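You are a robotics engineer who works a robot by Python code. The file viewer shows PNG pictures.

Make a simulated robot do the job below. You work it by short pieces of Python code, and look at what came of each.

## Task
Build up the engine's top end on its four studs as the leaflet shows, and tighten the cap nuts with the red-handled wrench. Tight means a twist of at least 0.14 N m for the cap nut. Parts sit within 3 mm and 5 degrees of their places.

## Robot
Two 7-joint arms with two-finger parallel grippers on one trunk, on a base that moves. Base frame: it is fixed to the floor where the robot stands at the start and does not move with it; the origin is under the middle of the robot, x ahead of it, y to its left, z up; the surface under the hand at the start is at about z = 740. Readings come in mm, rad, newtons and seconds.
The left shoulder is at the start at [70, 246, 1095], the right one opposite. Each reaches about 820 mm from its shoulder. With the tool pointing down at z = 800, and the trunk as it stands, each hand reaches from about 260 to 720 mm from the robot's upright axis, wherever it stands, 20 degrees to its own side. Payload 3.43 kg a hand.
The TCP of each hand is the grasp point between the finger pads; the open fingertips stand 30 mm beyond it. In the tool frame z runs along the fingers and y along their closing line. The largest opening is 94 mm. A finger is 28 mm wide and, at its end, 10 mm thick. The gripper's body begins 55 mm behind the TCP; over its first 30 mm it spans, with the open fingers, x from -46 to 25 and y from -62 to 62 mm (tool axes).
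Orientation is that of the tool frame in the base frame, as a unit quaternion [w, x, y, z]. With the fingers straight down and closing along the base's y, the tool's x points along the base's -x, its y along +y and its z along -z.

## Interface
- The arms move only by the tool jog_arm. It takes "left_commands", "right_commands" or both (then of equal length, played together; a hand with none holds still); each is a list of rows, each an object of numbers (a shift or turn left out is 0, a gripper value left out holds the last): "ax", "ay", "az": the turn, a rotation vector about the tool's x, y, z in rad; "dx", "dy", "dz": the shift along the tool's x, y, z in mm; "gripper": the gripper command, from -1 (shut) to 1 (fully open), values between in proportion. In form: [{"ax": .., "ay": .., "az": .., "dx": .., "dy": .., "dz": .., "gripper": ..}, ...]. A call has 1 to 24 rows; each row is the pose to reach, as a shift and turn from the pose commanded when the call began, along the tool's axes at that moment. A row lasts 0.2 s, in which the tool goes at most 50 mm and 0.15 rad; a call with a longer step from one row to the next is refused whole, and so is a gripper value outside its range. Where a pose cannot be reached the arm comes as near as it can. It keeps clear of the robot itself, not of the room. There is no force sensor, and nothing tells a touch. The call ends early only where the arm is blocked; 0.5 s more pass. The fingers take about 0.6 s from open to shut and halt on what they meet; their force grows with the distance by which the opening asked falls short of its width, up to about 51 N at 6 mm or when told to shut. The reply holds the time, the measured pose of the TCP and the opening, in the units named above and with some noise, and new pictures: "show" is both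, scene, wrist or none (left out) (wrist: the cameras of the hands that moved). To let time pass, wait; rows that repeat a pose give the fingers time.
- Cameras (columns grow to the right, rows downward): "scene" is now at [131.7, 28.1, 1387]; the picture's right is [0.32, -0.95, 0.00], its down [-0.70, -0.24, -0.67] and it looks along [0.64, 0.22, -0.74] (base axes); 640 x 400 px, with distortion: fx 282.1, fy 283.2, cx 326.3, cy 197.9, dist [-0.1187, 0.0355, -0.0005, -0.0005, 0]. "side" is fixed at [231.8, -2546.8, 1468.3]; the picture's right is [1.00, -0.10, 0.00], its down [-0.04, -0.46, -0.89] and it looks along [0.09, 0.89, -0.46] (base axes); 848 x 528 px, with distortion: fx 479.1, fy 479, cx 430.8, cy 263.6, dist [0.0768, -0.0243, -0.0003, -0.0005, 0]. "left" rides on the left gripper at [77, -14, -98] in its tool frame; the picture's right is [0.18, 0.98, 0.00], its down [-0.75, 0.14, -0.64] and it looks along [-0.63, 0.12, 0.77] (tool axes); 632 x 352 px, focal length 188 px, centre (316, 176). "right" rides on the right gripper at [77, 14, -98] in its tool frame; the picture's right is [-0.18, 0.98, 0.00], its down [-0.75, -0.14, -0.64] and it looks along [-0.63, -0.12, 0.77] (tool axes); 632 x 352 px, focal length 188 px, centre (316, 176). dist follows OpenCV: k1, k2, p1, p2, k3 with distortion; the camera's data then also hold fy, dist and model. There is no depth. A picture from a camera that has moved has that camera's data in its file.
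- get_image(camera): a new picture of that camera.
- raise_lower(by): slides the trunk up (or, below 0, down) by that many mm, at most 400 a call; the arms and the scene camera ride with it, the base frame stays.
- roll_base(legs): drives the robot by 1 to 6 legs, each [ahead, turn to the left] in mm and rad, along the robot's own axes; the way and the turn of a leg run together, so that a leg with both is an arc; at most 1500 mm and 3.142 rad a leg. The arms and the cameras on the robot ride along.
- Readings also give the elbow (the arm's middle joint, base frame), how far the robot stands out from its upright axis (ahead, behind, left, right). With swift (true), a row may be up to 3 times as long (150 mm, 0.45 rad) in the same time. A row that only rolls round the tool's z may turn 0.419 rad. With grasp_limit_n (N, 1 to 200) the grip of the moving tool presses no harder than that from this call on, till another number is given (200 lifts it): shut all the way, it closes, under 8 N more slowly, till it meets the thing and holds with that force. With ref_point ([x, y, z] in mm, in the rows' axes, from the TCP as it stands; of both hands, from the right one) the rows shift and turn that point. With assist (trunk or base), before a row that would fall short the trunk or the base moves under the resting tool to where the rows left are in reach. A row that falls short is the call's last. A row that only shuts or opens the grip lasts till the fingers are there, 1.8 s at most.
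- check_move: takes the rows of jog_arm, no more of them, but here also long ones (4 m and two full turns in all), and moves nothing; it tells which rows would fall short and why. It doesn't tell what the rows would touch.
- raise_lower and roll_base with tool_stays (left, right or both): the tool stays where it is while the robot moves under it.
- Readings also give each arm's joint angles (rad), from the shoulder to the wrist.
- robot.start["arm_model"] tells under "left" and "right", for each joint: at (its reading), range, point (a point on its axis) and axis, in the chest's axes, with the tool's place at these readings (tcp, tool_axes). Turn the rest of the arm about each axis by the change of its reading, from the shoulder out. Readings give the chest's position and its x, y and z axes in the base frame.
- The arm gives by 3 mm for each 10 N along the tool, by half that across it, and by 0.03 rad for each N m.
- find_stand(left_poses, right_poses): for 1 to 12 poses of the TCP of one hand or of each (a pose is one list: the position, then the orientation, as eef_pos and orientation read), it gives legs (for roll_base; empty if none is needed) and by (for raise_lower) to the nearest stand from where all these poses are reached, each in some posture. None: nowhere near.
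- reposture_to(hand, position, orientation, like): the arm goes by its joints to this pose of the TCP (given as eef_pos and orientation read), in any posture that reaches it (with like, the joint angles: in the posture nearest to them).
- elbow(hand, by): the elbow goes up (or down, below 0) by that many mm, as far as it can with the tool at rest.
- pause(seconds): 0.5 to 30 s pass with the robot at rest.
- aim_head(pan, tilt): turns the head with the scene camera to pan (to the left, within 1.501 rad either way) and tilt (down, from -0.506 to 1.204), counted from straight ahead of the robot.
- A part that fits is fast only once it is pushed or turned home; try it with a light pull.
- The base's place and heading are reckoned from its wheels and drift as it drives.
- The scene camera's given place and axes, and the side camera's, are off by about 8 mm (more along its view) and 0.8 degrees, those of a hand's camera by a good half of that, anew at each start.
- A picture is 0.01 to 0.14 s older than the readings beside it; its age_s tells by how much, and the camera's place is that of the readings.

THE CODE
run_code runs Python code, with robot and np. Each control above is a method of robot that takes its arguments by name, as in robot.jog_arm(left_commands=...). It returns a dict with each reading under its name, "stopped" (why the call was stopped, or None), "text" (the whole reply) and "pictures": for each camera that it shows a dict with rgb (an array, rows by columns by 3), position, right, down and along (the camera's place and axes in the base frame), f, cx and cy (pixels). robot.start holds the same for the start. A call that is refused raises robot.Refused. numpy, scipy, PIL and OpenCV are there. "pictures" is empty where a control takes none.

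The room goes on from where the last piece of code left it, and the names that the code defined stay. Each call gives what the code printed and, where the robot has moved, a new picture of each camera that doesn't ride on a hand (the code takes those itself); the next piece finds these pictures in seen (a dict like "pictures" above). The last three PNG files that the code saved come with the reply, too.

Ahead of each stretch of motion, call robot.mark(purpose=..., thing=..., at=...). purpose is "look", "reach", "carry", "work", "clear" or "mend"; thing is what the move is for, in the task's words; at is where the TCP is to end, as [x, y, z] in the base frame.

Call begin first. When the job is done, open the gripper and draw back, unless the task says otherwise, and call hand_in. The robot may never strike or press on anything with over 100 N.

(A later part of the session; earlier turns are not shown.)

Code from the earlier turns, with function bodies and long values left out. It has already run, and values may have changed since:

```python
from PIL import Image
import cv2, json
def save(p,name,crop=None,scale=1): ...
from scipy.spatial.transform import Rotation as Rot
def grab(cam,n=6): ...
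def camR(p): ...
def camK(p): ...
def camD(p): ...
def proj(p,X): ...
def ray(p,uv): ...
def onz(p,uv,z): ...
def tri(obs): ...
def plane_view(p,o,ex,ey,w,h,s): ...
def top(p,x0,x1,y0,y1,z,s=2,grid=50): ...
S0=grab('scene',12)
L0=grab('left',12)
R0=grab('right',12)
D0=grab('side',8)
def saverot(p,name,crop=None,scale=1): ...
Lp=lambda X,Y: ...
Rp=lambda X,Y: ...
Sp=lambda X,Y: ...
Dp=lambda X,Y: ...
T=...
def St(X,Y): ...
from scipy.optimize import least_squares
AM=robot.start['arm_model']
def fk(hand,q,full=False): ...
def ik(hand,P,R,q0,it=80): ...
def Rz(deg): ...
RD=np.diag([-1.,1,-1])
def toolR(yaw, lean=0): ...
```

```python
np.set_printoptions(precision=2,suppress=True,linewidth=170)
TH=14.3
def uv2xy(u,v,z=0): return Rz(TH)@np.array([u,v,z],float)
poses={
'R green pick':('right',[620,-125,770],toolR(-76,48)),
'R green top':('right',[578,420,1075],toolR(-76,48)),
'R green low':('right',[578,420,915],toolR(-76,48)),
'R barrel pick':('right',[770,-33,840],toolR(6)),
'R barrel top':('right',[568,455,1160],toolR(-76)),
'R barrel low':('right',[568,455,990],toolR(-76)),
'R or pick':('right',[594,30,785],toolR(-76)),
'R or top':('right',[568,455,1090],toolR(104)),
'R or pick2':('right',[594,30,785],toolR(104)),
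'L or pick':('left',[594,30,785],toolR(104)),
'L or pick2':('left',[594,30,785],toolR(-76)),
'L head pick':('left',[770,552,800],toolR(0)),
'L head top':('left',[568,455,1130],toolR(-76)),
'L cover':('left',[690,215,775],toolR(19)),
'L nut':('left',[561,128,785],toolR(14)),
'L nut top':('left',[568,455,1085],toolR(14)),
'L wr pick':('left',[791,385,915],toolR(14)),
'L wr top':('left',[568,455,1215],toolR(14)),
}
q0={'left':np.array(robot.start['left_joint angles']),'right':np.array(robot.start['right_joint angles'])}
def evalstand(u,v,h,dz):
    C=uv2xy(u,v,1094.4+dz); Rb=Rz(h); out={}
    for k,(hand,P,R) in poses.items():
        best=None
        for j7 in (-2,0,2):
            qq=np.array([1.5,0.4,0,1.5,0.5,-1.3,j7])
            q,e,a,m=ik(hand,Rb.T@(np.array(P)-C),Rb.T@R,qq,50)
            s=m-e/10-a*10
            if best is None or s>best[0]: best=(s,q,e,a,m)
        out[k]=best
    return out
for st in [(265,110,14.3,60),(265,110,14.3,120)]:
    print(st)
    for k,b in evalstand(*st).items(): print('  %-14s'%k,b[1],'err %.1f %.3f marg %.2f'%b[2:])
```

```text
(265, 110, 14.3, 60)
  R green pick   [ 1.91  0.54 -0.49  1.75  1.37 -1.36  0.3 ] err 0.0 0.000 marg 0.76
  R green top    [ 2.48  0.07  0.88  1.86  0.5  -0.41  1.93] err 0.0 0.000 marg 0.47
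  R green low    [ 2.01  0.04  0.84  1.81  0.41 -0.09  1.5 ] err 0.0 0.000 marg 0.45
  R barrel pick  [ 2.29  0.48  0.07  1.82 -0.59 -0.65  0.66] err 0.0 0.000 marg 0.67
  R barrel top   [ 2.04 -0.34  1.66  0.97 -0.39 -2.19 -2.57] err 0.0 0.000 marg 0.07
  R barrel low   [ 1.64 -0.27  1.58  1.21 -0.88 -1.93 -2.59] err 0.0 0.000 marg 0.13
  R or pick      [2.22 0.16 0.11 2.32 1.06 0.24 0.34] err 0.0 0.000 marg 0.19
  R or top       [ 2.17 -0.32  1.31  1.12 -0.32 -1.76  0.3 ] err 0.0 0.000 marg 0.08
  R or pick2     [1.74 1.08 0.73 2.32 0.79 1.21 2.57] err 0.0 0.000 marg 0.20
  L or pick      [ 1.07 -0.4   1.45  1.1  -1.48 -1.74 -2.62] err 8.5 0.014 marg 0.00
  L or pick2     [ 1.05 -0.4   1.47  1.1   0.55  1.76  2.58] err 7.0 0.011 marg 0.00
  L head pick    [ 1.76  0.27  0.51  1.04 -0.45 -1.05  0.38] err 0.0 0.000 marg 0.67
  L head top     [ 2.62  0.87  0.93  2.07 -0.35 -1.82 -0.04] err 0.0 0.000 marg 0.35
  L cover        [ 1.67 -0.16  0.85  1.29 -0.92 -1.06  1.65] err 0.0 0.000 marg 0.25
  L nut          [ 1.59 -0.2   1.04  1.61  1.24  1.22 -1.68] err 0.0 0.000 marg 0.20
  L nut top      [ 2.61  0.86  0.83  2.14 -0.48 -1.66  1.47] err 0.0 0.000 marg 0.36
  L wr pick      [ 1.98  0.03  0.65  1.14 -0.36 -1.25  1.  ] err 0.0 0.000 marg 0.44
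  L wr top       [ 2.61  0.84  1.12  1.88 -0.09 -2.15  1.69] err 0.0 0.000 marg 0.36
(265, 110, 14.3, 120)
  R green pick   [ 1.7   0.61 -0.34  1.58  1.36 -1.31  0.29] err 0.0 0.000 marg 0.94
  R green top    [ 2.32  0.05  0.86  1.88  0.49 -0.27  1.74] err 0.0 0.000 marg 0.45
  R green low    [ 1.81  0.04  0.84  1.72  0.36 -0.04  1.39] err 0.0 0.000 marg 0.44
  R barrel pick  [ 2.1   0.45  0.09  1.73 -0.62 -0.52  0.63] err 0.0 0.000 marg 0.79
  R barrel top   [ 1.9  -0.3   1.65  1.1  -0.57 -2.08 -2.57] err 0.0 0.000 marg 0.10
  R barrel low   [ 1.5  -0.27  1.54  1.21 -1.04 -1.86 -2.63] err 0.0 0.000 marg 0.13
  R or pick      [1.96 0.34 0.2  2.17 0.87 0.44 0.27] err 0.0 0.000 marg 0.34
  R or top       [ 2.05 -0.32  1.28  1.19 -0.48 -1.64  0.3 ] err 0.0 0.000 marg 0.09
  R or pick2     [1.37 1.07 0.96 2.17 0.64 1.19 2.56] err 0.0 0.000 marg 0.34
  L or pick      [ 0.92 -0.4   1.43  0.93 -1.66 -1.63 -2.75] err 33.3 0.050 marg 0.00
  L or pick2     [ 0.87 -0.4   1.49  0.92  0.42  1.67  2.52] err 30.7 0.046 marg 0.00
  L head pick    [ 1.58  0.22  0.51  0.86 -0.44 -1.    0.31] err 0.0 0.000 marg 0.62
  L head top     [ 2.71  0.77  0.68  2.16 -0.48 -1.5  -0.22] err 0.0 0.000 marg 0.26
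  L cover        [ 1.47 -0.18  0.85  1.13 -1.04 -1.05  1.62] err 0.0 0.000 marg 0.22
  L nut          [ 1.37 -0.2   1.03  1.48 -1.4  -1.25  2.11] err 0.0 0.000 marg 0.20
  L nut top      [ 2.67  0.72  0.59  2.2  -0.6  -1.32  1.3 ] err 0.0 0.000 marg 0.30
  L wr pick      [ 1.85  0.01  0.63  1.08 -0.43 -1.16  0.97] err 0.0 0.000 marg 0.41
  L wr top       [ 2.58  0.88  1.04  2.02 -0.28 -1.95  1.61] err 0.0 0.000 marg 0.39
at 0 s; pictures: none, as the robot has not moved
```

```python
poses={
'green pick':('left',[620,-60,770],toolR(104,38)),
'green top':('left',[558,495,1075],toolR(104,38)),
'green low':('left',[558,495,915],toolR(104,38)),
'greenB pick':('left',[630,-125,770],toolR(-76,48)),
'greenB top':('left',[578,420,1075],toolR(-76,48)),
'greenB low':('left',[578,420,915],toolR(-76,48)),
'barrel pick':('left',[770,-33,840],toolR(6)),
'barrel top':('left',[568,455,1160],toolR(-76)),
'barrel low':('left',[568,455,990],toolR(-76)),
'barrel top2':('left',[568,455,1160],toolR(104)),
'or pick':('left',[594,30,785],toolR(104)),
'or pick2':('left',[594,30,785],toolR(-76)),
'head pick':('left',[770,552,800],toolR(0)),
'head top':('left',[568,455,1130],toolR(-76)),
'cover':('left',[690,215,775],toolR(19)),
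'nut':('left',[561,128,785],toolR(14)),
'nut top':('left',[568,455,1085],toolR(14)),
'wr pick':('left',[791,385,915],toolR(14)),
'wr top':('left',[568,455,1215],toolR(14)),
}
def evalxy(x,y,h,dz):
    C=np.array([x,y,1094.4+dz]); Rb=Rz(h); out={}
    for k,(hand,P,R) in poses.items():
        best=None
        for j7 in (-2,0,2):
            qq=np.array([2.2,0.4,0,1.5,0.3,-1.3,j7])
            q,e,a,m=ik(hand,Rb.T@(np.array(P)-C),Rb.T@R,qq,50)
            s=m-e/10-a*10
            if best is None or s>best[0]: best=(s,q,e,a,m)
        out[k]=best
    return out
for st in [(240,-35,-17,80),(250,-10,-8,80)]:
    print(st)
    for k,b in evalxy(*st).items(): print('  %-14s'%k,b[1],'err %.1f %.3f marg %.2f'%b[2:])
```

```text
(240, -35, -17, 80)
  green pick     [1.22 0.94 1.07 2.13 0.25 0.58 0.62] err 0.0 0.000 marg 0.38
  green top      [ 2.52  0.53 -1.61  1.7   1.55 -2.15  0.82] err 0.0 0.000 marg 0.45
  green low      [ 2.37  0.83 -1.32  1.65  1.43 -1.71  0.52] err 0.0 0.000 marg 0.60
  greenB pick    [ 1.3  -0.27  0.91  0.83 -0.48 -2.26  0.9 ] err 0.0 0.000 marg 0.13
  greenB top     [ 2.75 -0.34 -0.85  2.5  -0.5  -0.61 -1.04] err 0.0 0.000 marg 0.01
  greenB low     [ 2.25 -0.01 -0.64  2.39 -1.3  -0.4   0.03] err 0.0 0.000 marg 0.12
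  barrel pick    [ 2.1   0.11  0.34  1.65 -0.49 -0.68  1.24] err 0.0 0.000 marg 0.51
  barrel top     [ 2.56 -0.12 -1.61  2.05  1.05 -1.54 -2.38] err 0.0 0.000 marg 0.28
  barrel low     [ 2.73  0.22 -1.28  2.22  0.75 -0.78 -2.54] err 0.0 0.000 marg 0.23
  barrel top2    [ 2.46 -0.11 -1.67  2.05  1.17 -1.61  0.72] err 0.0 0.000 marg 0.29
  or pick        [2.11 0.05 0.28 2.23 1.13 0.32 0.94] err 0.0 0.000 marg 0.28
  or pick2       [ 2.08  0.14  0.32  2.23 -1.79 -0.42  1.03] err 0.0 0.000 marg 0.28
  head pick      [ 1.86  0.83 -0.59  1.05  0.77 -0.94 -0.76] err 0.0 0.000 marg 1.01
  head top       [ 2.64 -0.09 -1.52  2.1   0.95 -1.38 -2.39] err 0.0 0.000 marg 0.31
  cover          [ 2.14  0.34 -0.22  2.05  0.19 -0.07  0.07] err 0.0 0.000 marg 0.46
  nut            [2.13 0.15 0.02 2.43 0.22 0.37 0.03] err 0.0 0.000 marg 0.08
  nut top        [ 2.55 -0.03 -1.49  2.16  1.04 -1.26 -0.95] err 0.0 0.000 marg 0.35
  wr pick        [ 2.25  0.25 -0.76  1.66  0.9  -0.89 -0.43] err 0.0 0.000 marg 0.65
  wr top         [ 2.46 -0.13 -1.76  1.93  1.21 -1.81 -0.75] err 0.0 0.000 marg 0.27
(250, -10, -8, 80)
  green pick     [1.27 0.65 1.07 2.   0.38 0.59 0.57] err 0.0 0.000 marg 0.51
  green top      [ 2.5   0.3  -1.38  1.84  1.48 -2.03  0.83] err 0.0 0.000 marg 0.46
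  green low      [ 2.4   0.64 -1.1   1.79  1.29 -1.53  0.52] err 0.0 0.000 marg 0.57
  greenB pick    [ 0.99 -0.4   1.28  0.26 -0.85 -2.61  0.89] err 127.6 0.229 marg 0.00
  greenB top     [ 2.95 -0.26 -0.43  2.46 -0.57 -0.9  -0.71] err 0.0 0.000 marg 0.02
  greenB low     [ 2.39  0.01 -0.33  2.36 -1.14 -0.74  0.05] err 0.0 0.000 marg 0.16
  barrel pick    [ 1.95 -0.02  0.56  1.43 -0.57 -0.88  1.36] err 0.0 0.000 marg 0.38
  barrel top     [ 2.72 -0.32 -1.29  2.11  0.95 -1.49 -2.2 ] err 0.0 0.000 marg 0.09
  barrel low     [ 2.75  0.07 -0.99  2.29  0.68 -0.74 -2.37] err 0.0 0.000 marg 0.21
  barrel top2    [ 2.62 -0.34 -1.36  2.11  1.06 -1.54  0.89] err 0.0 0.000 marg 0.06
  or pick        [ 1.98  0.07  0.53  2.09 -1.48 -0.59 -2.36] err 0.0 0.000 marg 0.43
  or pick2       [ 1.98  0.07  0.53  2.09 -1.48 -0.59  0.78] err 0.0 0.000 marg 0.43
  head pick      [ 1.96  1.11  0.22  1.12 -0.54 -0.98 -0.02] err 0.0 0.000 marg 1.01
  head top       [ 2.73 -0.28 -1.24  2.17  0.92 -1.36 -2.24] err 0.0 0.000 marg 0.12
  cover          [ 2.1   0.21  0.    1.97 -0.68 -0.19  1.06] err 0.0 0.000 marg 0.54
  nut            [ 2.15 -0.12  0.2   2.33  0.45  0.24  0.03] err 0.0 0.000 marg 0.18
  nut top        [ 2.66 -0.23 -1.2   2.23  0.96 -1.22 -0.78] err 0.0 0.000 marg 0.17
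  wr pick        [ 2.37  0.36 -0.35  1.63  0.21 -0.79  0.09] err 0.0 0.000 marg 0.59
  wr top         [ 2.63 -0.36 -1.44  1.99  1.09 -1.75 -0.57] err 0.0 0.000 marg 0.04
at 0 s; pictures: none, as the robot has not moved
```

```python
robot.mark(purpose='reach',thing='green base gasket (stand at the bench)',at=[748,219,1177])
r=robot.raise_lower(by=80); print(r['stopped'])
r=robot.roll_base(legs=[[200,-0.30]]); print(r['text'])
S1=grab('scene',8); L1=grab('left',8)
saverot(L1,'a.png',None,2.2)
```

```text
None
t: 4.0
left_eef_pos: [753.2, 216.2, 1178.0]
left_orientation: [0.001, 0.15, 0.989, 0.0]
left_width: 94.3
left_joint angles: [2.909, -0.005, -0.429, 1.702, 0.529, -1.461, -0.033]
left_elbow: [431.9, 167.0, 1452.6]
right_eef_pos: [727.4, -299.6, 1279.7]
right_orientation: [0.001, 0.15, 0.989, 0.0]
right_width: 94.0
right_joint angles: [2.433, -0.113, 0.382, 0.668, 0.614, -2.21, 1.112]
right_elbow: [405.5, -303.2, 1374.7]
trunk travel left (down, up): [-755.0, 85.0]
robot x, y, heading: [202.7, -30.3, -0.3]
stands out: [641.0, 272.0, 460.0, 309.0]
chest position: [200.8, -28.6, 1174.4]
chest axes: [[0.9555, -0.2951, 0.0011], [0.2951, 0.9555, -0.0005], [-0.0009, 0.0008, 1.0]]
head pan, tilt: [0.33, 0.833]
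at 4 s; pictures: scene, side, a.png
```

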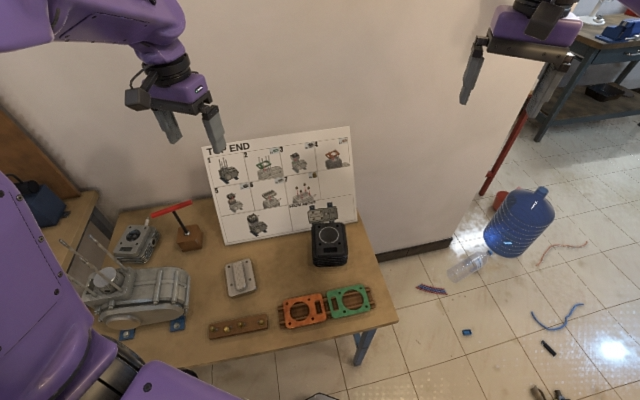

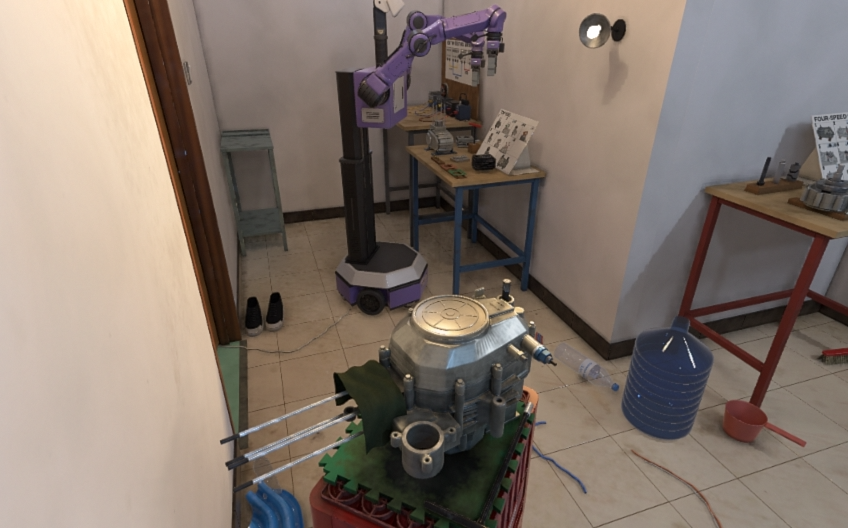

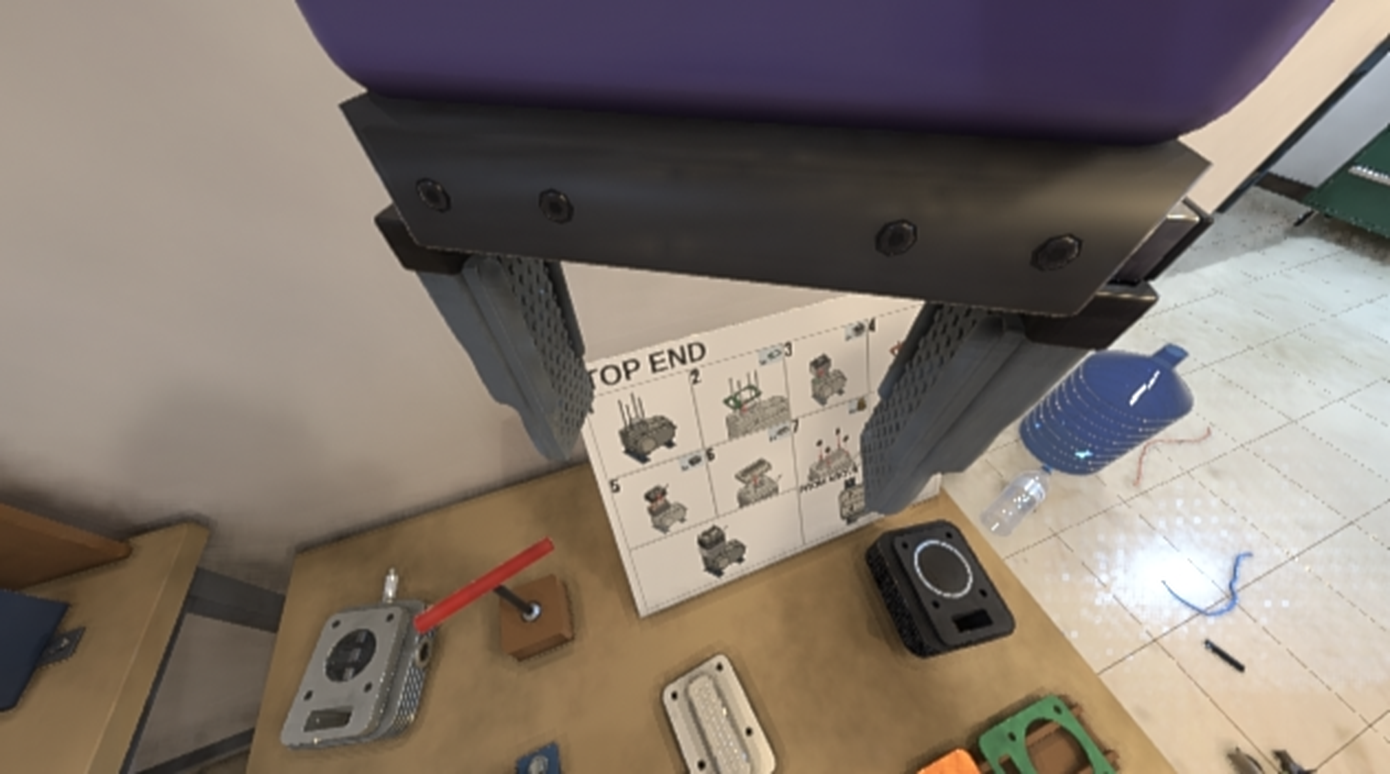

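```python
from scipy.spatial.transform import Slerp, RotationSpline
from scipy.interpolate import CubicSpline, PchipInterpolator
import pickle
def q2R(q): return Rot.from_quat([q[1],q[2],q[3],q[0]]).as_matrix()
def R2q(R): x=Rot.from_matrix(R).as_quat(); return [float(x[3]),float(x[0]),float(x[1]),float(x[2])]
last=r
# nominal camera in tool frame
def nomcam(ps_pose):
    pass
P0,Rm=np.array(robot.start['left_eef_pos']),q2R(robot.start['left_orientation'])
print('cam in tool',Rm.T@(L0['position']-P0)); print(np.round(camR(L0)@Rm,4).tolist())
P1,Rm1=np.array(r['left_eef_pos']),q2R(r['left_orientation'])
print('cam in tool',Rm1.T@(L1['position']-P1)); print(np.round(camR(L1)@Rm1,4).tolist())
print(r['left_eef_pos'],r['left_orientation'])
xs=[robot.get_image(camera='left') for _ in range(8)]
print(xs[0]['text'],xs[0]['taken'])
for x in xs: p=x['pictures']['left']; print(p['position'].tolist(),p['along'].tolist(),p['right'].tolist())
```

```text
cam in tool [ 77.8  -13.6  -99.84]
[[0.1849, 0.9828, -0.0007], [-0.7519, 0.141, -0.6441], [-0.6329, 0.1196, 0.765]]
cam in tool [ 77.98 -14.61 -99.76]
[[0.1876, 0.9822, 0.001], [-0.7528, 0.1444, -0.6422], [-0.6309, 0.1197, 0.7666]]
[753.2, 216.2, 1178.0] [0.001, 0.15, 0.989, 0.0]
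taken 
[674.2, 225.4, 1277.6] [0.6396, -0.0729, -0.7653] [0.1121, 0.9938, -0.0011]
[674.2, 225.4, 1277.6] [0.6396, -0.0729, -0.7653] [0.1121, 0.9938, -0.0011]
[674.2, 225.4, 1277.6] [0.6396, -0.0729, -0.7653] [0.1121, 0.9938, -0.0011]
[674.2, 225.4, 1277.6] [0.6396, -0.0729, -0.7653] [0.1121, 0.9938, -0.0011]
[674.2, 225.4, 1277.6] [0.6396, -0.0729, -0.7653] [0.1121, 0.9938, -0.0011]
[674.2, 225.4, 1277.6] [0.6396, -0.0729, -0.7653] [0.1121, 0.9938, -0.0011]
[674.2, 225.4, 1277.6] [0.6396, -0.0729, -0.7653] [0.1121, 0.9938, -0.0011]
[674.2, 225.4, 1277.6] [0.6396, -0.0729, -0.7653] [0.1121, 0.9938, -0.0011]
at 4 s; pictures: none, as the robot has not moved
```

```python
TCs=[(Rm.T@(L0['position']-P0),camR(L0)@Rm),(Rm1.T@(L1['position']-P1),camR(L1)@Rm1)]
def updTC():
    global tc_p,tc_R
    tc_p=np.mean([t[0] for t in TCs],0); u,s,vt=np.linalg.svd(np.mean([t[1] for t in TCs],0)); tc_R=u@vt
updTC()
def toolpose(p):
    R=camR(p).T@tc_R; return np.array(p['position'])-R@tc_p,R
def yawlean(R):
    y=R[:,1]; yaw=np.degrees(np.arctan2(-y[0],y[1])); M=(Rz(yaw)@RD).T@R
    return np.array([yaw,np.degrees(np.arctan2(M[0,2],M[0,0])),np.degrees(np.arcsin(y[2]))])
CMD=list(toolpose(L1)); GR=1.0
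def g_of(w): return float(np.clip(w/47.-1,-1,1))
def plan(wps,vmax=42,wmax=0.125,ease=True,nmin=1):
    Ps=[CMD[0]]+[np.array(w[0],float) for w in wps]; Rs=[CMD[1]]+[w[1] for w in wps]
    d=[max(np.linalg.norm(Ps[i+1]-Ps[i])/vmax,np.linalg.norm(Rot.from_matrix(Rs[i].T@Rs[i+1]).as_rotvec())/wmax,1e-3) for i in range(len(wps))]
    t=np.r_[0,np.cumsum(d)]
    fp=PchipInterpolator(t,np.array(Ps)) if len(wps)>1 else (lambda x:Ps[0]+np.outer(x/t[-1],Ps[1]-Ps[0]))
    fr=Slerp(t,Rot.from_matrix(np.array(Rs)))
    n=max(nmin,int(np.ceil(t[-1]))+(1 if ease and t[-1]>1 else 0))
    while True:
        w=np.ones(n)
        if ease and n>2: w[0]=.55; w[-1]=.45
        x=np.clip(np.cumsum(w)/w.sum()*t[-1],0,t[-1]); P=fp(x); R=fr(x).as_matrix()
        PP=np.vstack([Ps[0],P]); RR=[Rs[0]]+list(R)
        if np.linalg.norm(np.diff(PP,axis=0),axis=1).max()<49 and max(np.linalg.norm(Rot.from_matrix(RR[i].T@RR[i+1]).as_rotvec()) for i in range(n))<max(0.147,wmax*1.1): break
        n+=1
    return list(zip(P,R))
def torows(seq,base,grips=None):
    rows=[]
    for i,(P,R) in enumerate(seq):
        d=base[1].T@(P-base[0]); a=Rot.from_matrix(base[1].T@R).as_rotvec()
        row=dict(dx=float(d[0]),dy=float(d[1]),dz=float(d[2]),ax=float(a[0]),ay=float(a[1]),az=float(a[2]))
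        if grips is not None and grips[i] is not None: row['gripper']=float(grips[i])
        rows.append(row)
    return rows
def check(wps,**k):
    seq=plan(wps,**k)
    if len(seq)>24: seq=[seq[int(round(i))] for i in np.linspace(0,len(seq)-1,24)]
    return robot.check_move(left_commands=torows(seq,CMD))['text']
def run(seq,grips=None,**kw):
    global CMD,last
    nc=int(np.ceil(len(seq)/24)); m=int(np.ceil(len(seq)/nc))
    for i in range(0,len(seq),m):
        s=seq[i:i+m]
        last=robot.jog_arm(left_commands=torows(s,CMD,None if grips is None else grips[i:i+m]),**kw)
        CMD=[np.array(s[-1][0]),np.array(s[-1][1])]
        if last['stopped']: print('STOPPED',last['stopped'],'\n',last['text']); break
    return last
def move(wps,width=None,limit=None,**k):
    seq=plan(wps,**k); kw={} if limit is None else {'grasp_limit_n':limit}
    return run(seq,None if width is None else [g_of(width)]*len(seq),**kw)
VIEWS={'L0':L0,'L1':L1}
def look(name,n=8,quiet=False):
    p=grab('left',n); VIEWS[name]=p; p['width']=last['left_width']; p['q']=last['left_joint angles']
    P,R=toolpose(p); Rr=q2R(last['left_orientation']); Pr=np.array(last['left_eef_pos'])
    p['reading']=(Pr,Rr)
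    if not quiet:
        print(name,'t',last['t'],'TCP',P,'yaw/lean/roll',yawlean(R),'| meas-cmd',P-CMD[0],np.degrees(Rot.from_matrix(R@CMD[1].T).as_rotvec()),'| read-cam',Pr-P,'w',last['left_width'])
        print('   q',last['left_joint angles'],'elbow',last['left_elbow'],'chest',last['chest position'],'base',last['robot x, y, heading'])
    return p
print(CMD[0],yawlean(CMD[1]))
A=([735,85,1010],toolR(10,0)); B=([650,-40,900],toolR(62,18)); C=([620,-62,825],toolR(104,38)); D=([620,-62,770],toolR(104,38))
print(check([A,B,C,D]))
save(S1,'a.png',(100,40,240,160),8)
```

```text
[ 752.85  215.79 1177.86] [-17.17  -0.05  -0.04]
every row is in reach
at 4 s; pictures: scene, side, a.png
```

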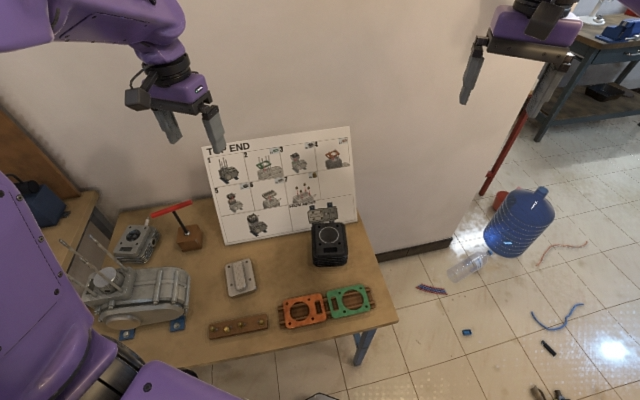

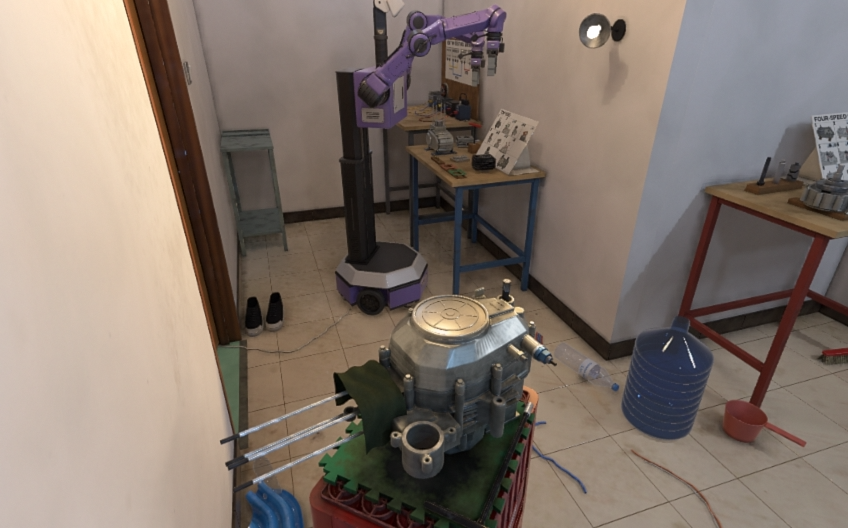

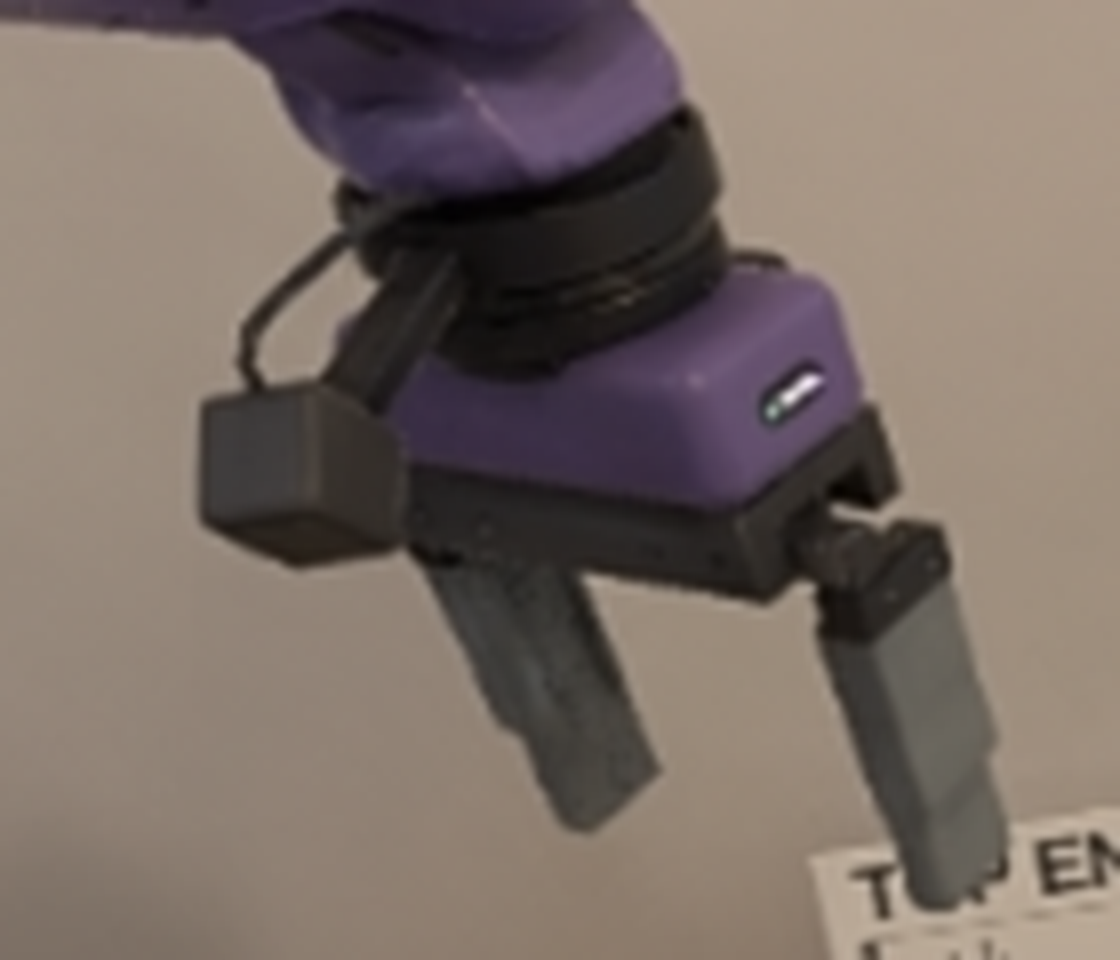

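```python
robot.mark(purpose='reach',thing='green base gasket',at=[620,-62,775])
move([([745,70,1000],toolR(14,0))])
pA=look('A')
saverot(pA,'a.png',None,2.2)
saverot(pA,'b.png',(200,90,430,250),6)
```

```text
A t 6.0 TCP [746.8   69.37 999.59] yaw/lean/roll [13.72  0.19  0.22] | meas-cmd [ 1.8  -0.63 -0.41] [ 0.17  0.24 -0.28] | read-cam [0.6  0.93 1.71] w 94.3
   q [2.601, -0.215, -0.164, 1.854, 0.62, -0.942, 0.494] elbow [489.0, 79.4, 1406.0] chest [201.5, -29.8, 1173.7] base [202.8, -30.3, -0.3]
at 6 s; pictures: scene, side, a.png, b.png
```

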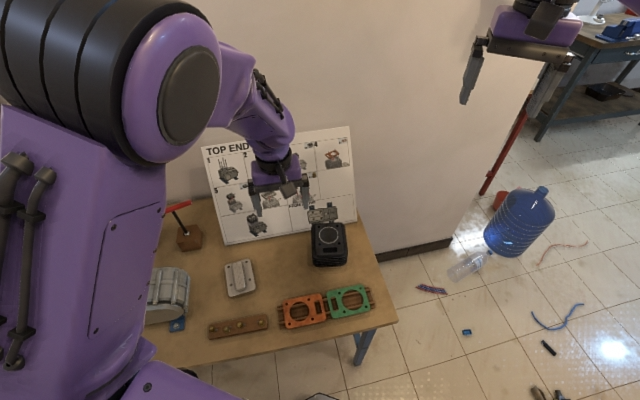

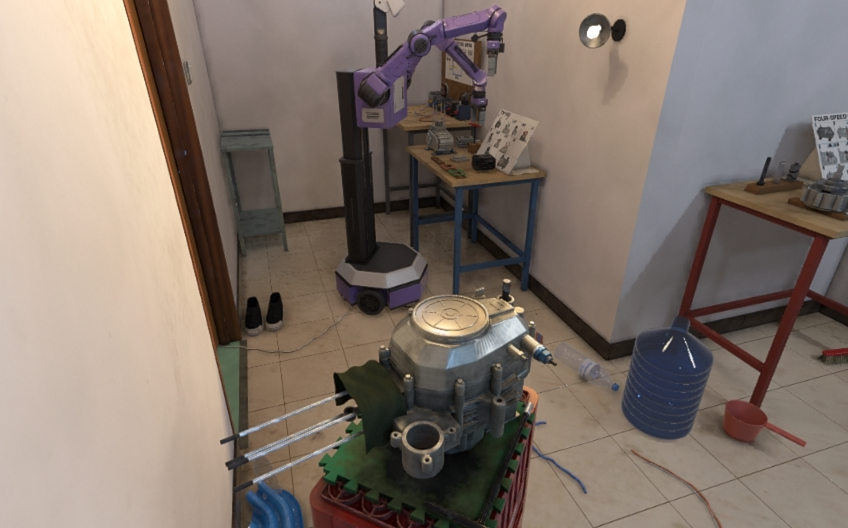

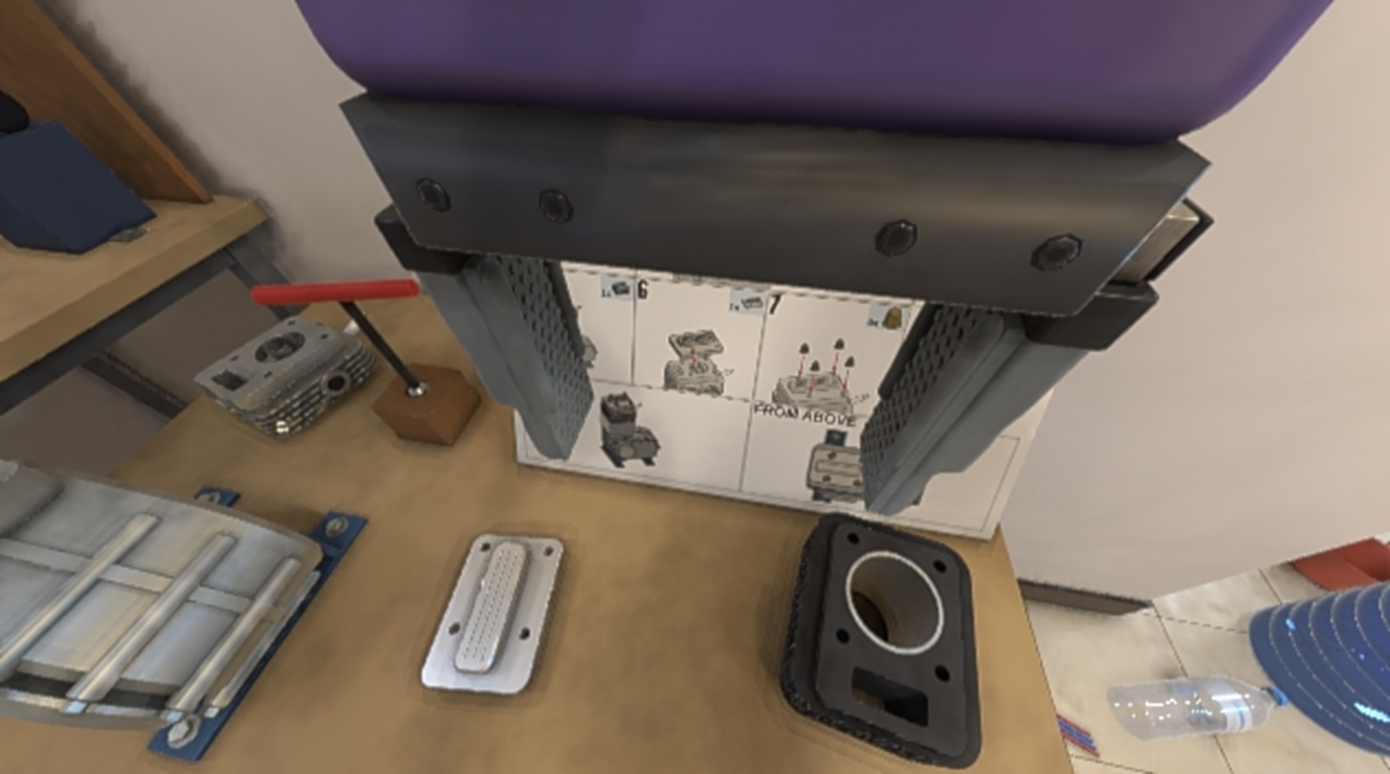

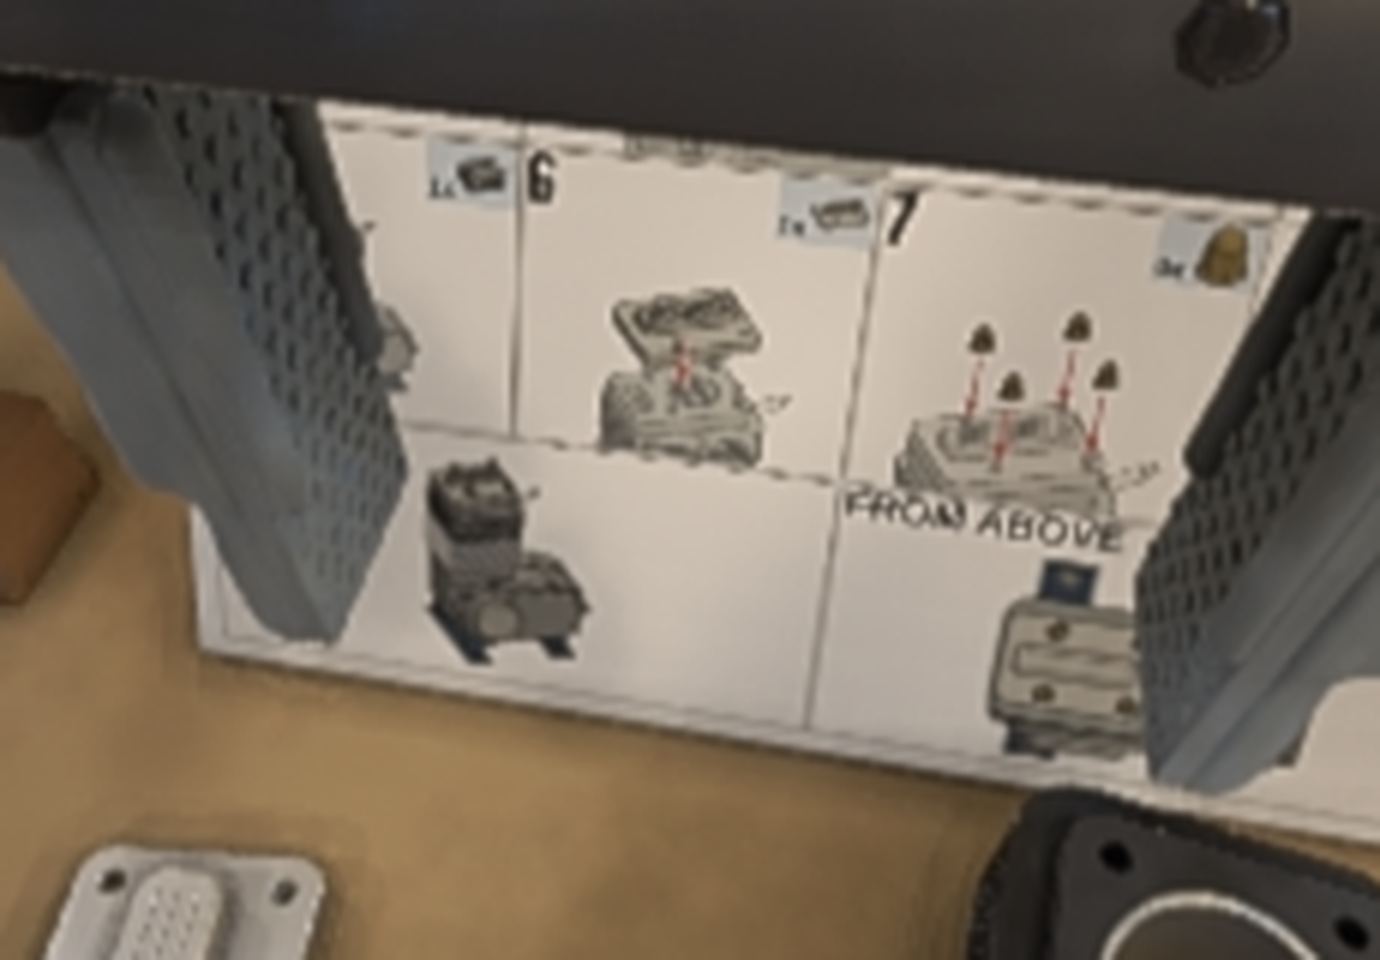

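```python
move([([655,-35,885],toolR(60,18))])
pB=look('B')
saverot(pB,'a.png',None,2.2)
```

```text
B t 8.2 TCP [656.83 -35.81 882.51] yaw/lean/roll [59.85 18.01  0.04] | meas-cmd [ 1.83 -0.81 -2.49] [ 0.01  0.04 -0.15] | read-cam [ 1.57 -0.19  0.89] w 94.3
   q [2.372, -0.176, 0.075, 1.948, 0.942, -0.66, 1.0] elbow [533.5, 70.5, 1356.4] chest [201.6, -29.8, 1173.6] base [202.8, -30.3, -0.3]
at 8 s; pictures: scene, side, a.png
```

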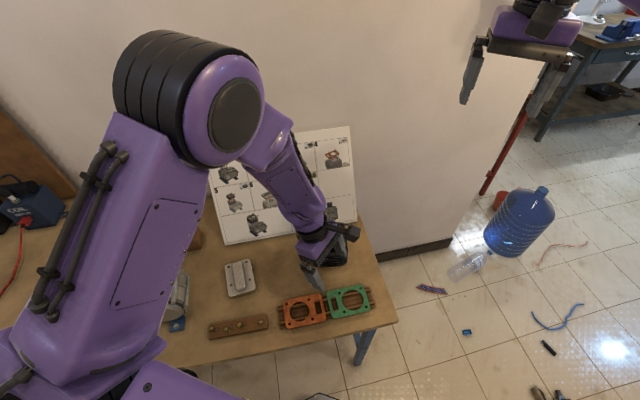

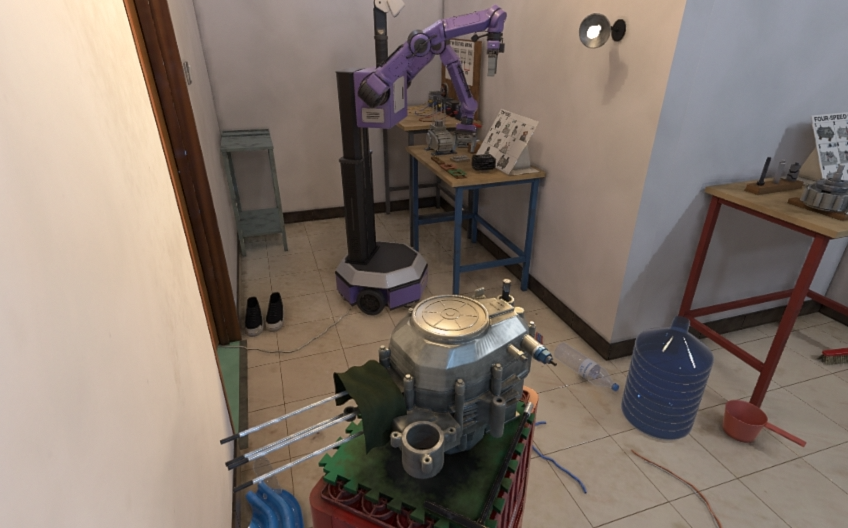

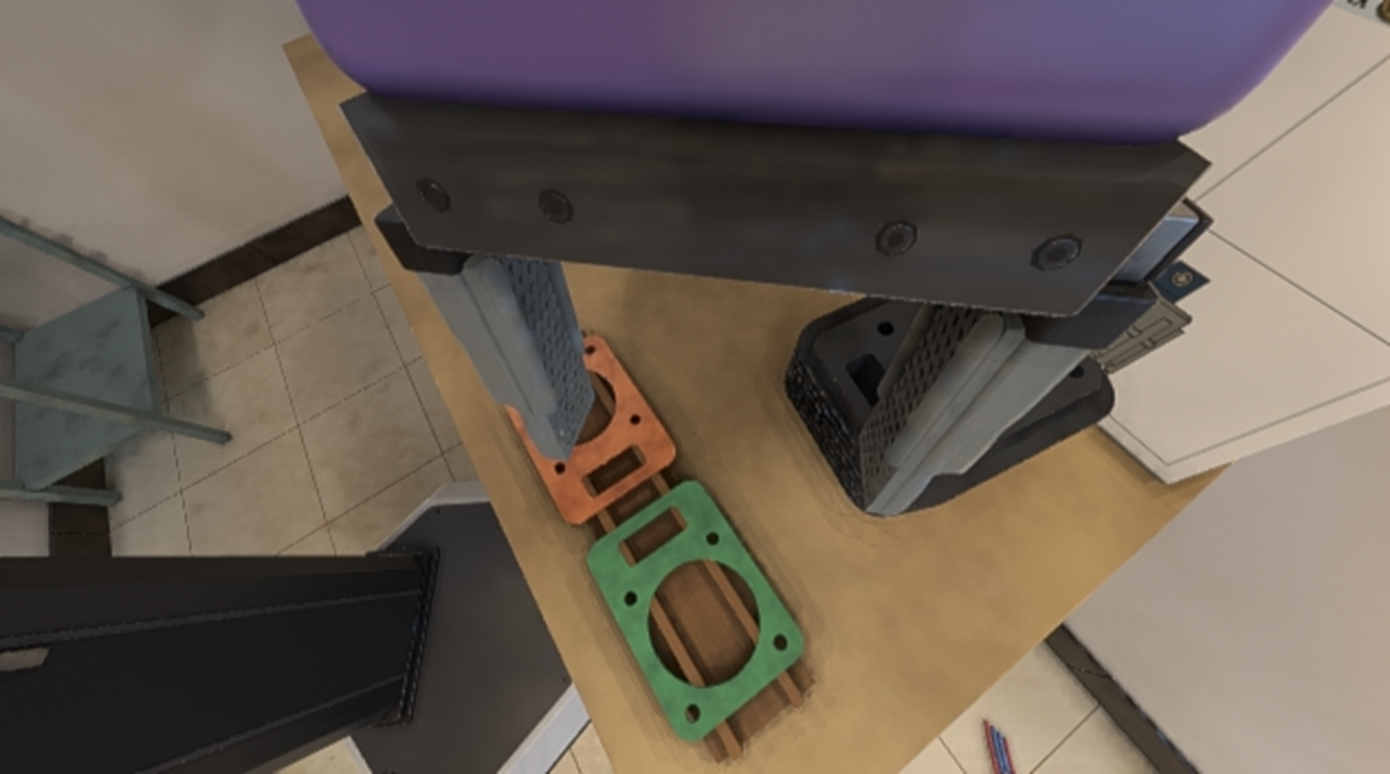

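```python
Fp=lambda X,Y:(632-X/2.2-.5,352-Y/2.2-.5)
gh=onz(pB,[Fp(780,642),Fp(693,713),Fp(630,598),Fp(713,538)],755); print(gh)
c=gh.mean(0); d=(gh[2]+gh[3]-gh[0]-gh[1]); yaw=np.degrees(np.arctan2(d[1],d[0])); print(c,yaw)
d/=np.linalg.norm(d)
tgt=c+d*58+[0,0,62]
move([(tgt,toolR(yaw,38))])
pC=look('C')
saverot(pC,'a.png',None,2.2)
```

```text
[[ 661.26 -128.57  755.  ]
 [ 609.22 -141.89  755.  ]
 [ 594.27  -83.39  755.  ]
 [ 647.    -70.37  755.  ]]
[ 627.94 -106.06  755.  ] 104.05333194602872
C t 10.4 TCP [614.57 -49.76 815.4 ] yaw/lean/roll [104.06  38.08   0.  ] | meas-cmd [ 0.71  0.03 -1.6 ] [-0.08 -0.01  0.  ] | read-cam [ 1.63 -1.94  0.2 ] w 94.3
   q [1.592, 0.932, 0.843, 2.175, 0.461, 0.483, 0.66] elbow [590.4, 336.9, 1160.7] chest [201.6, -29.5, 1173.6] base [202.7, -30.2, -0.3]
at 10 s; pictures: scene, side, a.png
```

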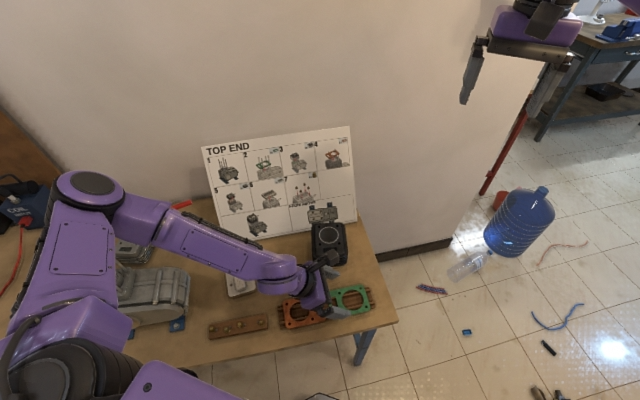

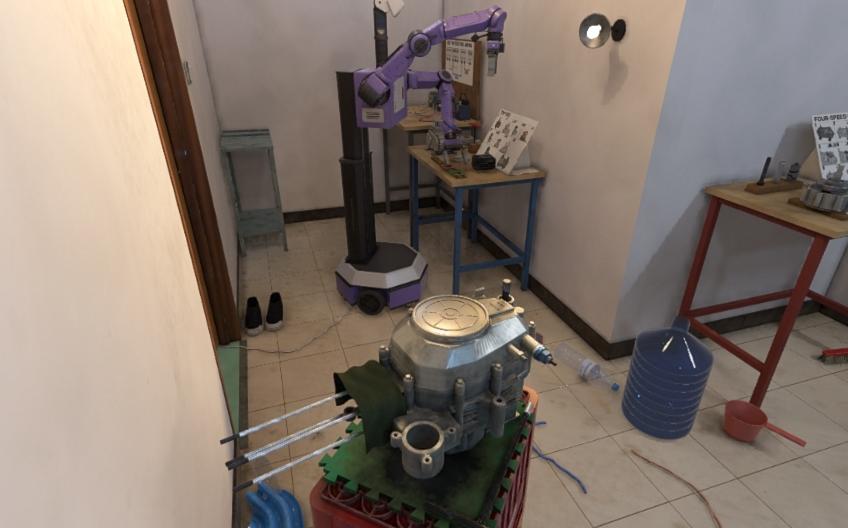

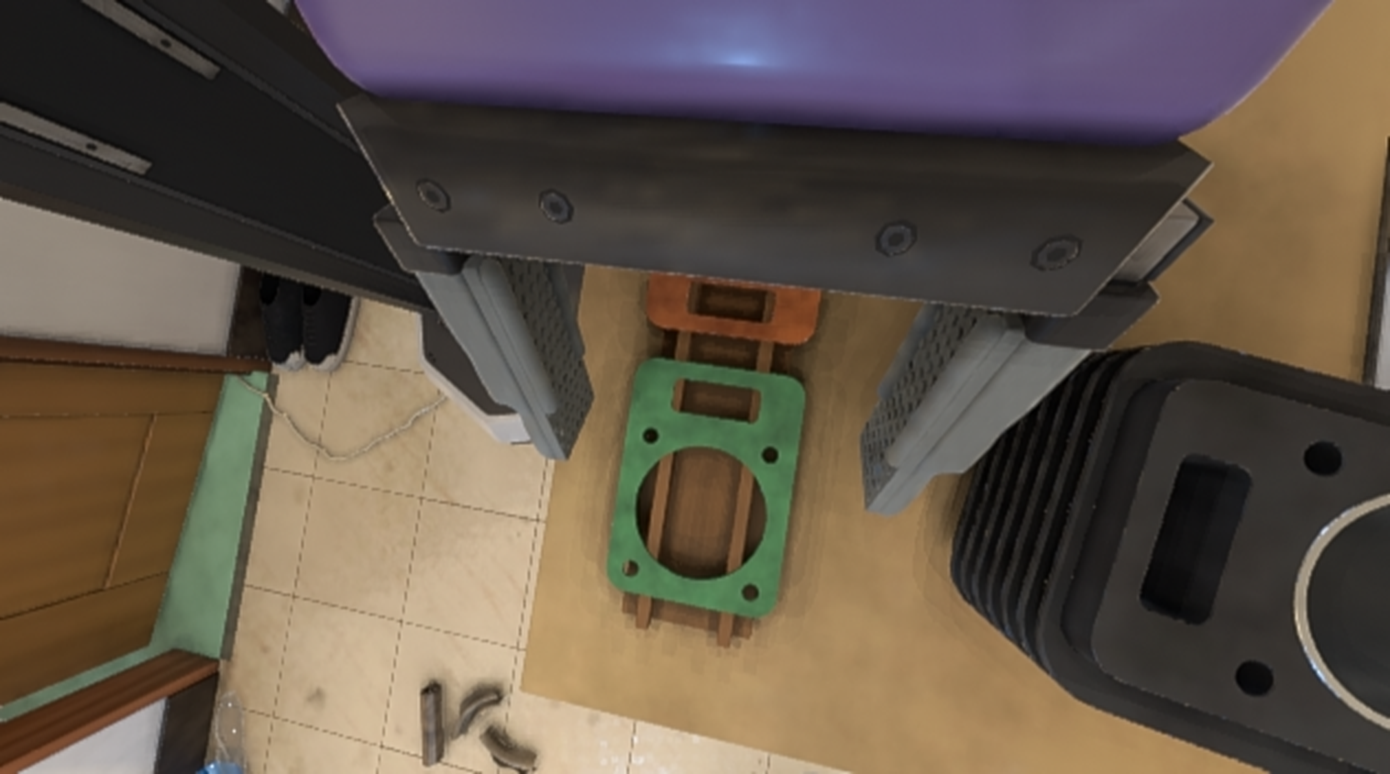

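```python
from scipy.ndimage import map_coordinates, gaussian_filter1d
def samp(p,X,order=3):
    if '_f' not in p:
        from scipy.ndimage import spline_filter
        p['_f']=[spline_filter(p['rgb'][...,i].astype(float),3) for i in range(3)]
    uv=proj(p,X.reshape(-1,3))
    return np.stack([map_coordinates(f,[uv[:,1],uv[:,0]],order=3,prefilter=False,mode='nearest') for f in p['_f']],-1).reshape(X.shape[:-1]+(3,))
def fitcirc(p,c,r,dr=2.5,Rp_=np.eye(3),angs=None,it=3,sign=0,fixr=False):
    c=np.array(c,float); th=np.linspace(0,2*np.pi,48,endpoint=False) if angs is None else np.radians(angs)
    dirs=np.stack([np.cos(th),np.sin(th),0*th],1)
    for k in range(it):
        rs=np.arange(max(.3,r-dr),r+dr,.1)
        I=samp(p,c+(dirs@Rp_.T)[:,None,:]*rs[None,:,None])
        G=np.gradient(I,axis=1)
        g=np.linalg.norm(G,axis=2) if sign==0 else np.clip(sign*G.sum(2),0,None)
        g=gaussian_filter1d(g,2,axis=1); j=g.argmax(1); w=g.max(1); w=np.clip(w/np.median(w),0,1)
        re=rs[j]; pts=dirs[:,:2]*re[:,None]
        s=least_squares(lambda x:w*(np.linalg.norm(pts-x[:2],axis=1)-(r if fixr else x[2])),[0,0,r],loss='soft_l1',f_scale=.2)
        c=c+Rp_@np.r_[s.x[:2],0]; r=r if fixr else s.x[2]; dr=max(1.5,dr*.7)
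    return c,r,np.sqrt(np.mean(s.fun**2))
OBS=[]  # (view,name,uv)
def addhole(v,name,XY,z,r,**k):
    p=VIEWS[v]; c,rr_,e=fitcirc(p,onz(p,[Fp(*XY)],z)[0],r,**k); uv=proj(p,c)[0]
    OBS[:]=[o for o in OBS if (o[0],o[1])!=(v,name)]; OBS.append((v,name,uv)); print(v,name,c,'r %.2f e %.2f'%(rr_,e),uv-np.array(Fp(*XY)))
for n,xy in dict(g1=(780,642),g2=(693,713),g3=(630,598),g4=(713,538)).items(): addhole('B',n,xy,755,3.7)
for n,xy in dict(g1=(750,593),g2=(629,568),g3=(651,436),g4=(770,455)).items(): addhole('C',n,xy,755,3.7)
addhole('B','gb',(705,622),755,29); addhole('C','gb',(702,513),755,29)
addhole('L1','g1',(1058,709),755,3.7)
for n,xy in dict(b1=(940,566),b2=(943,673),b3=(842,636),b4=(853,538)).items(): addhole('A',n,xy,826,3.7,sign=1)
for n,xy in dict(b2=(1254,678),b3=(1323,458)).items(): addhole('C',n,xy,826,3.7,sign=1)
addhole('B','b3',(885,328),826,3.7,sign=1)
for n,xy in dict(b1=(955,535),b2=(983,592),b3=(936,605),b4=(910,545)).items(): addhole('L1',n,xy,826,3.7,sign=1)
for n,xy in dict(c1=(548,552),c2=(525,633),c3=(454,628),c4=(485,547)).items(): addhole('A',n,xy,746,3.7,sign=1)
for n,xy in dict(c1=(720,667),c2=(749,731),c3=(702,765),c4=(674,695)).items(): addhole('L1',n,xy,746,3.7,sign=1)
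def overlay(v,pts,name,crop=None,scale=4,extra=None):
    p=VIEWS[v] if isinstance(v,str) else v; crop=crop or (0,0,632,352)
    im=np.array(Image.fromarray(p['rgb']).crop(crop).resize((int((crop[2]-crop[0])*scale),int((crop[3]-crop[1])*scale)),Image.BICUBIC))
    for uv in pts:
        q=((np.array(uv)-crop[:2]+.5)*scale-.5); cv2.drawMarker(im,(int(round(q[0])),int(round(q[1]))),(255,0,0),cv2.MARKER_CROSS,7,1)
    for poly in (extra or []):
        q=((np.array(poly)-crop[:2]+.5)*scale-.5); cv2.polylines(im,[np.round(q*16).astype(np.int32)],False,(0,255,255),1,cv2.LINE_AA,4)
    im=im[::-1,::-1].copy()
    if name: Image.fromarray(im).save(name)
    return im
overlay('L1',[o[2] for o in OBS if o[0]=='L1'],'a.png',(120,0,350,130),6);
```

```text
B g1 [ 661.44 -129.05  755.  ] r 3.50 e 0.07 [-0.33 -0.41]
B g2 [ 608.93 -142.19  755.  ] r 3.68 e 0.15 [ 0.16 -0.43]
B g3 [594.61 -84.04 755.  ] r 3.40 e 0.13 [-0.42 -0.47]
B g4 [646.8  -70.85 755.  ] r 3.44 e 0.11 [ 0.01 -0.44]
C g1 [ 663.19 -121.59  755.  ] r 3.64 e 0.10 [-0.26 -0.03]
C g2 [ 611.17 -134.61  755.  ] r 2.94 e 0.53 [-1.75 -0.53]
C g3 [595.48 -75.79 755.  ] r 3.52 e 0.08 [ 0.07 -0.07]
C g4 [648.46 -62.49 755.  ] r 3.61 e 0.09 [-0.19 -0.2 ]
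B gb [ 628.03 -106.45  755.  ] r 29.26 e 0.16 [0.57 0.83]
C gb [629.45 -98.67 755.  ] r 29.70 e 0.13 [0.97 0.02]
L1 g1 [ 651.34 -137.21  755.  ] r 3.33 e 0.22 [ 0.06 -0.6 ]
A b1 [811.22 -70.22 826.  ] r 3.46 e 0.10 [-0.06 -0.29]
A b2 [752.31 -75.16 826.  ] r 3.69 e 0.10 [ 0.21 -0.37]
A b3 [747.68 -22.31 826.  ] r 3.57 e 0.09 [-0.46 -0.17]
A b4 [806.49 -17.39 826.  ] r 3.54 e 0.20 [-0.34 -0.34]
C b2 [765.07 -60.15 826.  ] r 3.99 e 0.10 [-0.34 -0.36]
C b3 [760.63  -5.44 826.  ] r 3.95 e 0.10 [-0.16 -0.52]
B b3 [756.99 -14.42 826.  ] r 3.69 e 0.13 [-0.37 -0.34]
L1 b1 [808.  -72.6 826. ] r 3.96 e 0.19 [ 2.15 -0.19]
L1 b2 [748.97 -76.3  826.  ] r 3.21 e 0.32 [-0.28 -0.57]
L1 b3 [744.33 -23.77 826.  ] r 3.15 e 0.10 [-0.07  0.1 ]
L1 b4 [802.25 -24.02 826.  ] r 7.85 e 0.49 [-0.11 -0.33]
A c1 [728.83 196.75 746.  ] r 3.57 e 0.25 [-0.26  0.08]
A c2 [672.76 175.6  746.  ] r 3.61 e 0.29 [-0.04 -0.56]
A c3 [653.53 226.03 746.  ] r 3.82 e 0.20 [-0.22 -0.49]
A c4 [709.8  246.98 746.  ] r 3.55 e 0.17 [-0.41 -0.31]
L1 c1 [724.88 191.32 746.  ] r 3.10 e 0.24 [ 0.02 -0.25]
L1 c2 [669.38 170.82 746.  ] r 2.94 e 0.21 [-0.03 -0.48]
L1 c3 [650.35 220.4  746.  ] r 3.40 e 0.30 [ 0.2  -0.32]
L1 c4 [706.06 241.49 746.  ] r 2.98 e 0.20 [-0.26 -0.44]
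at 10 s; pictures: a.png
```

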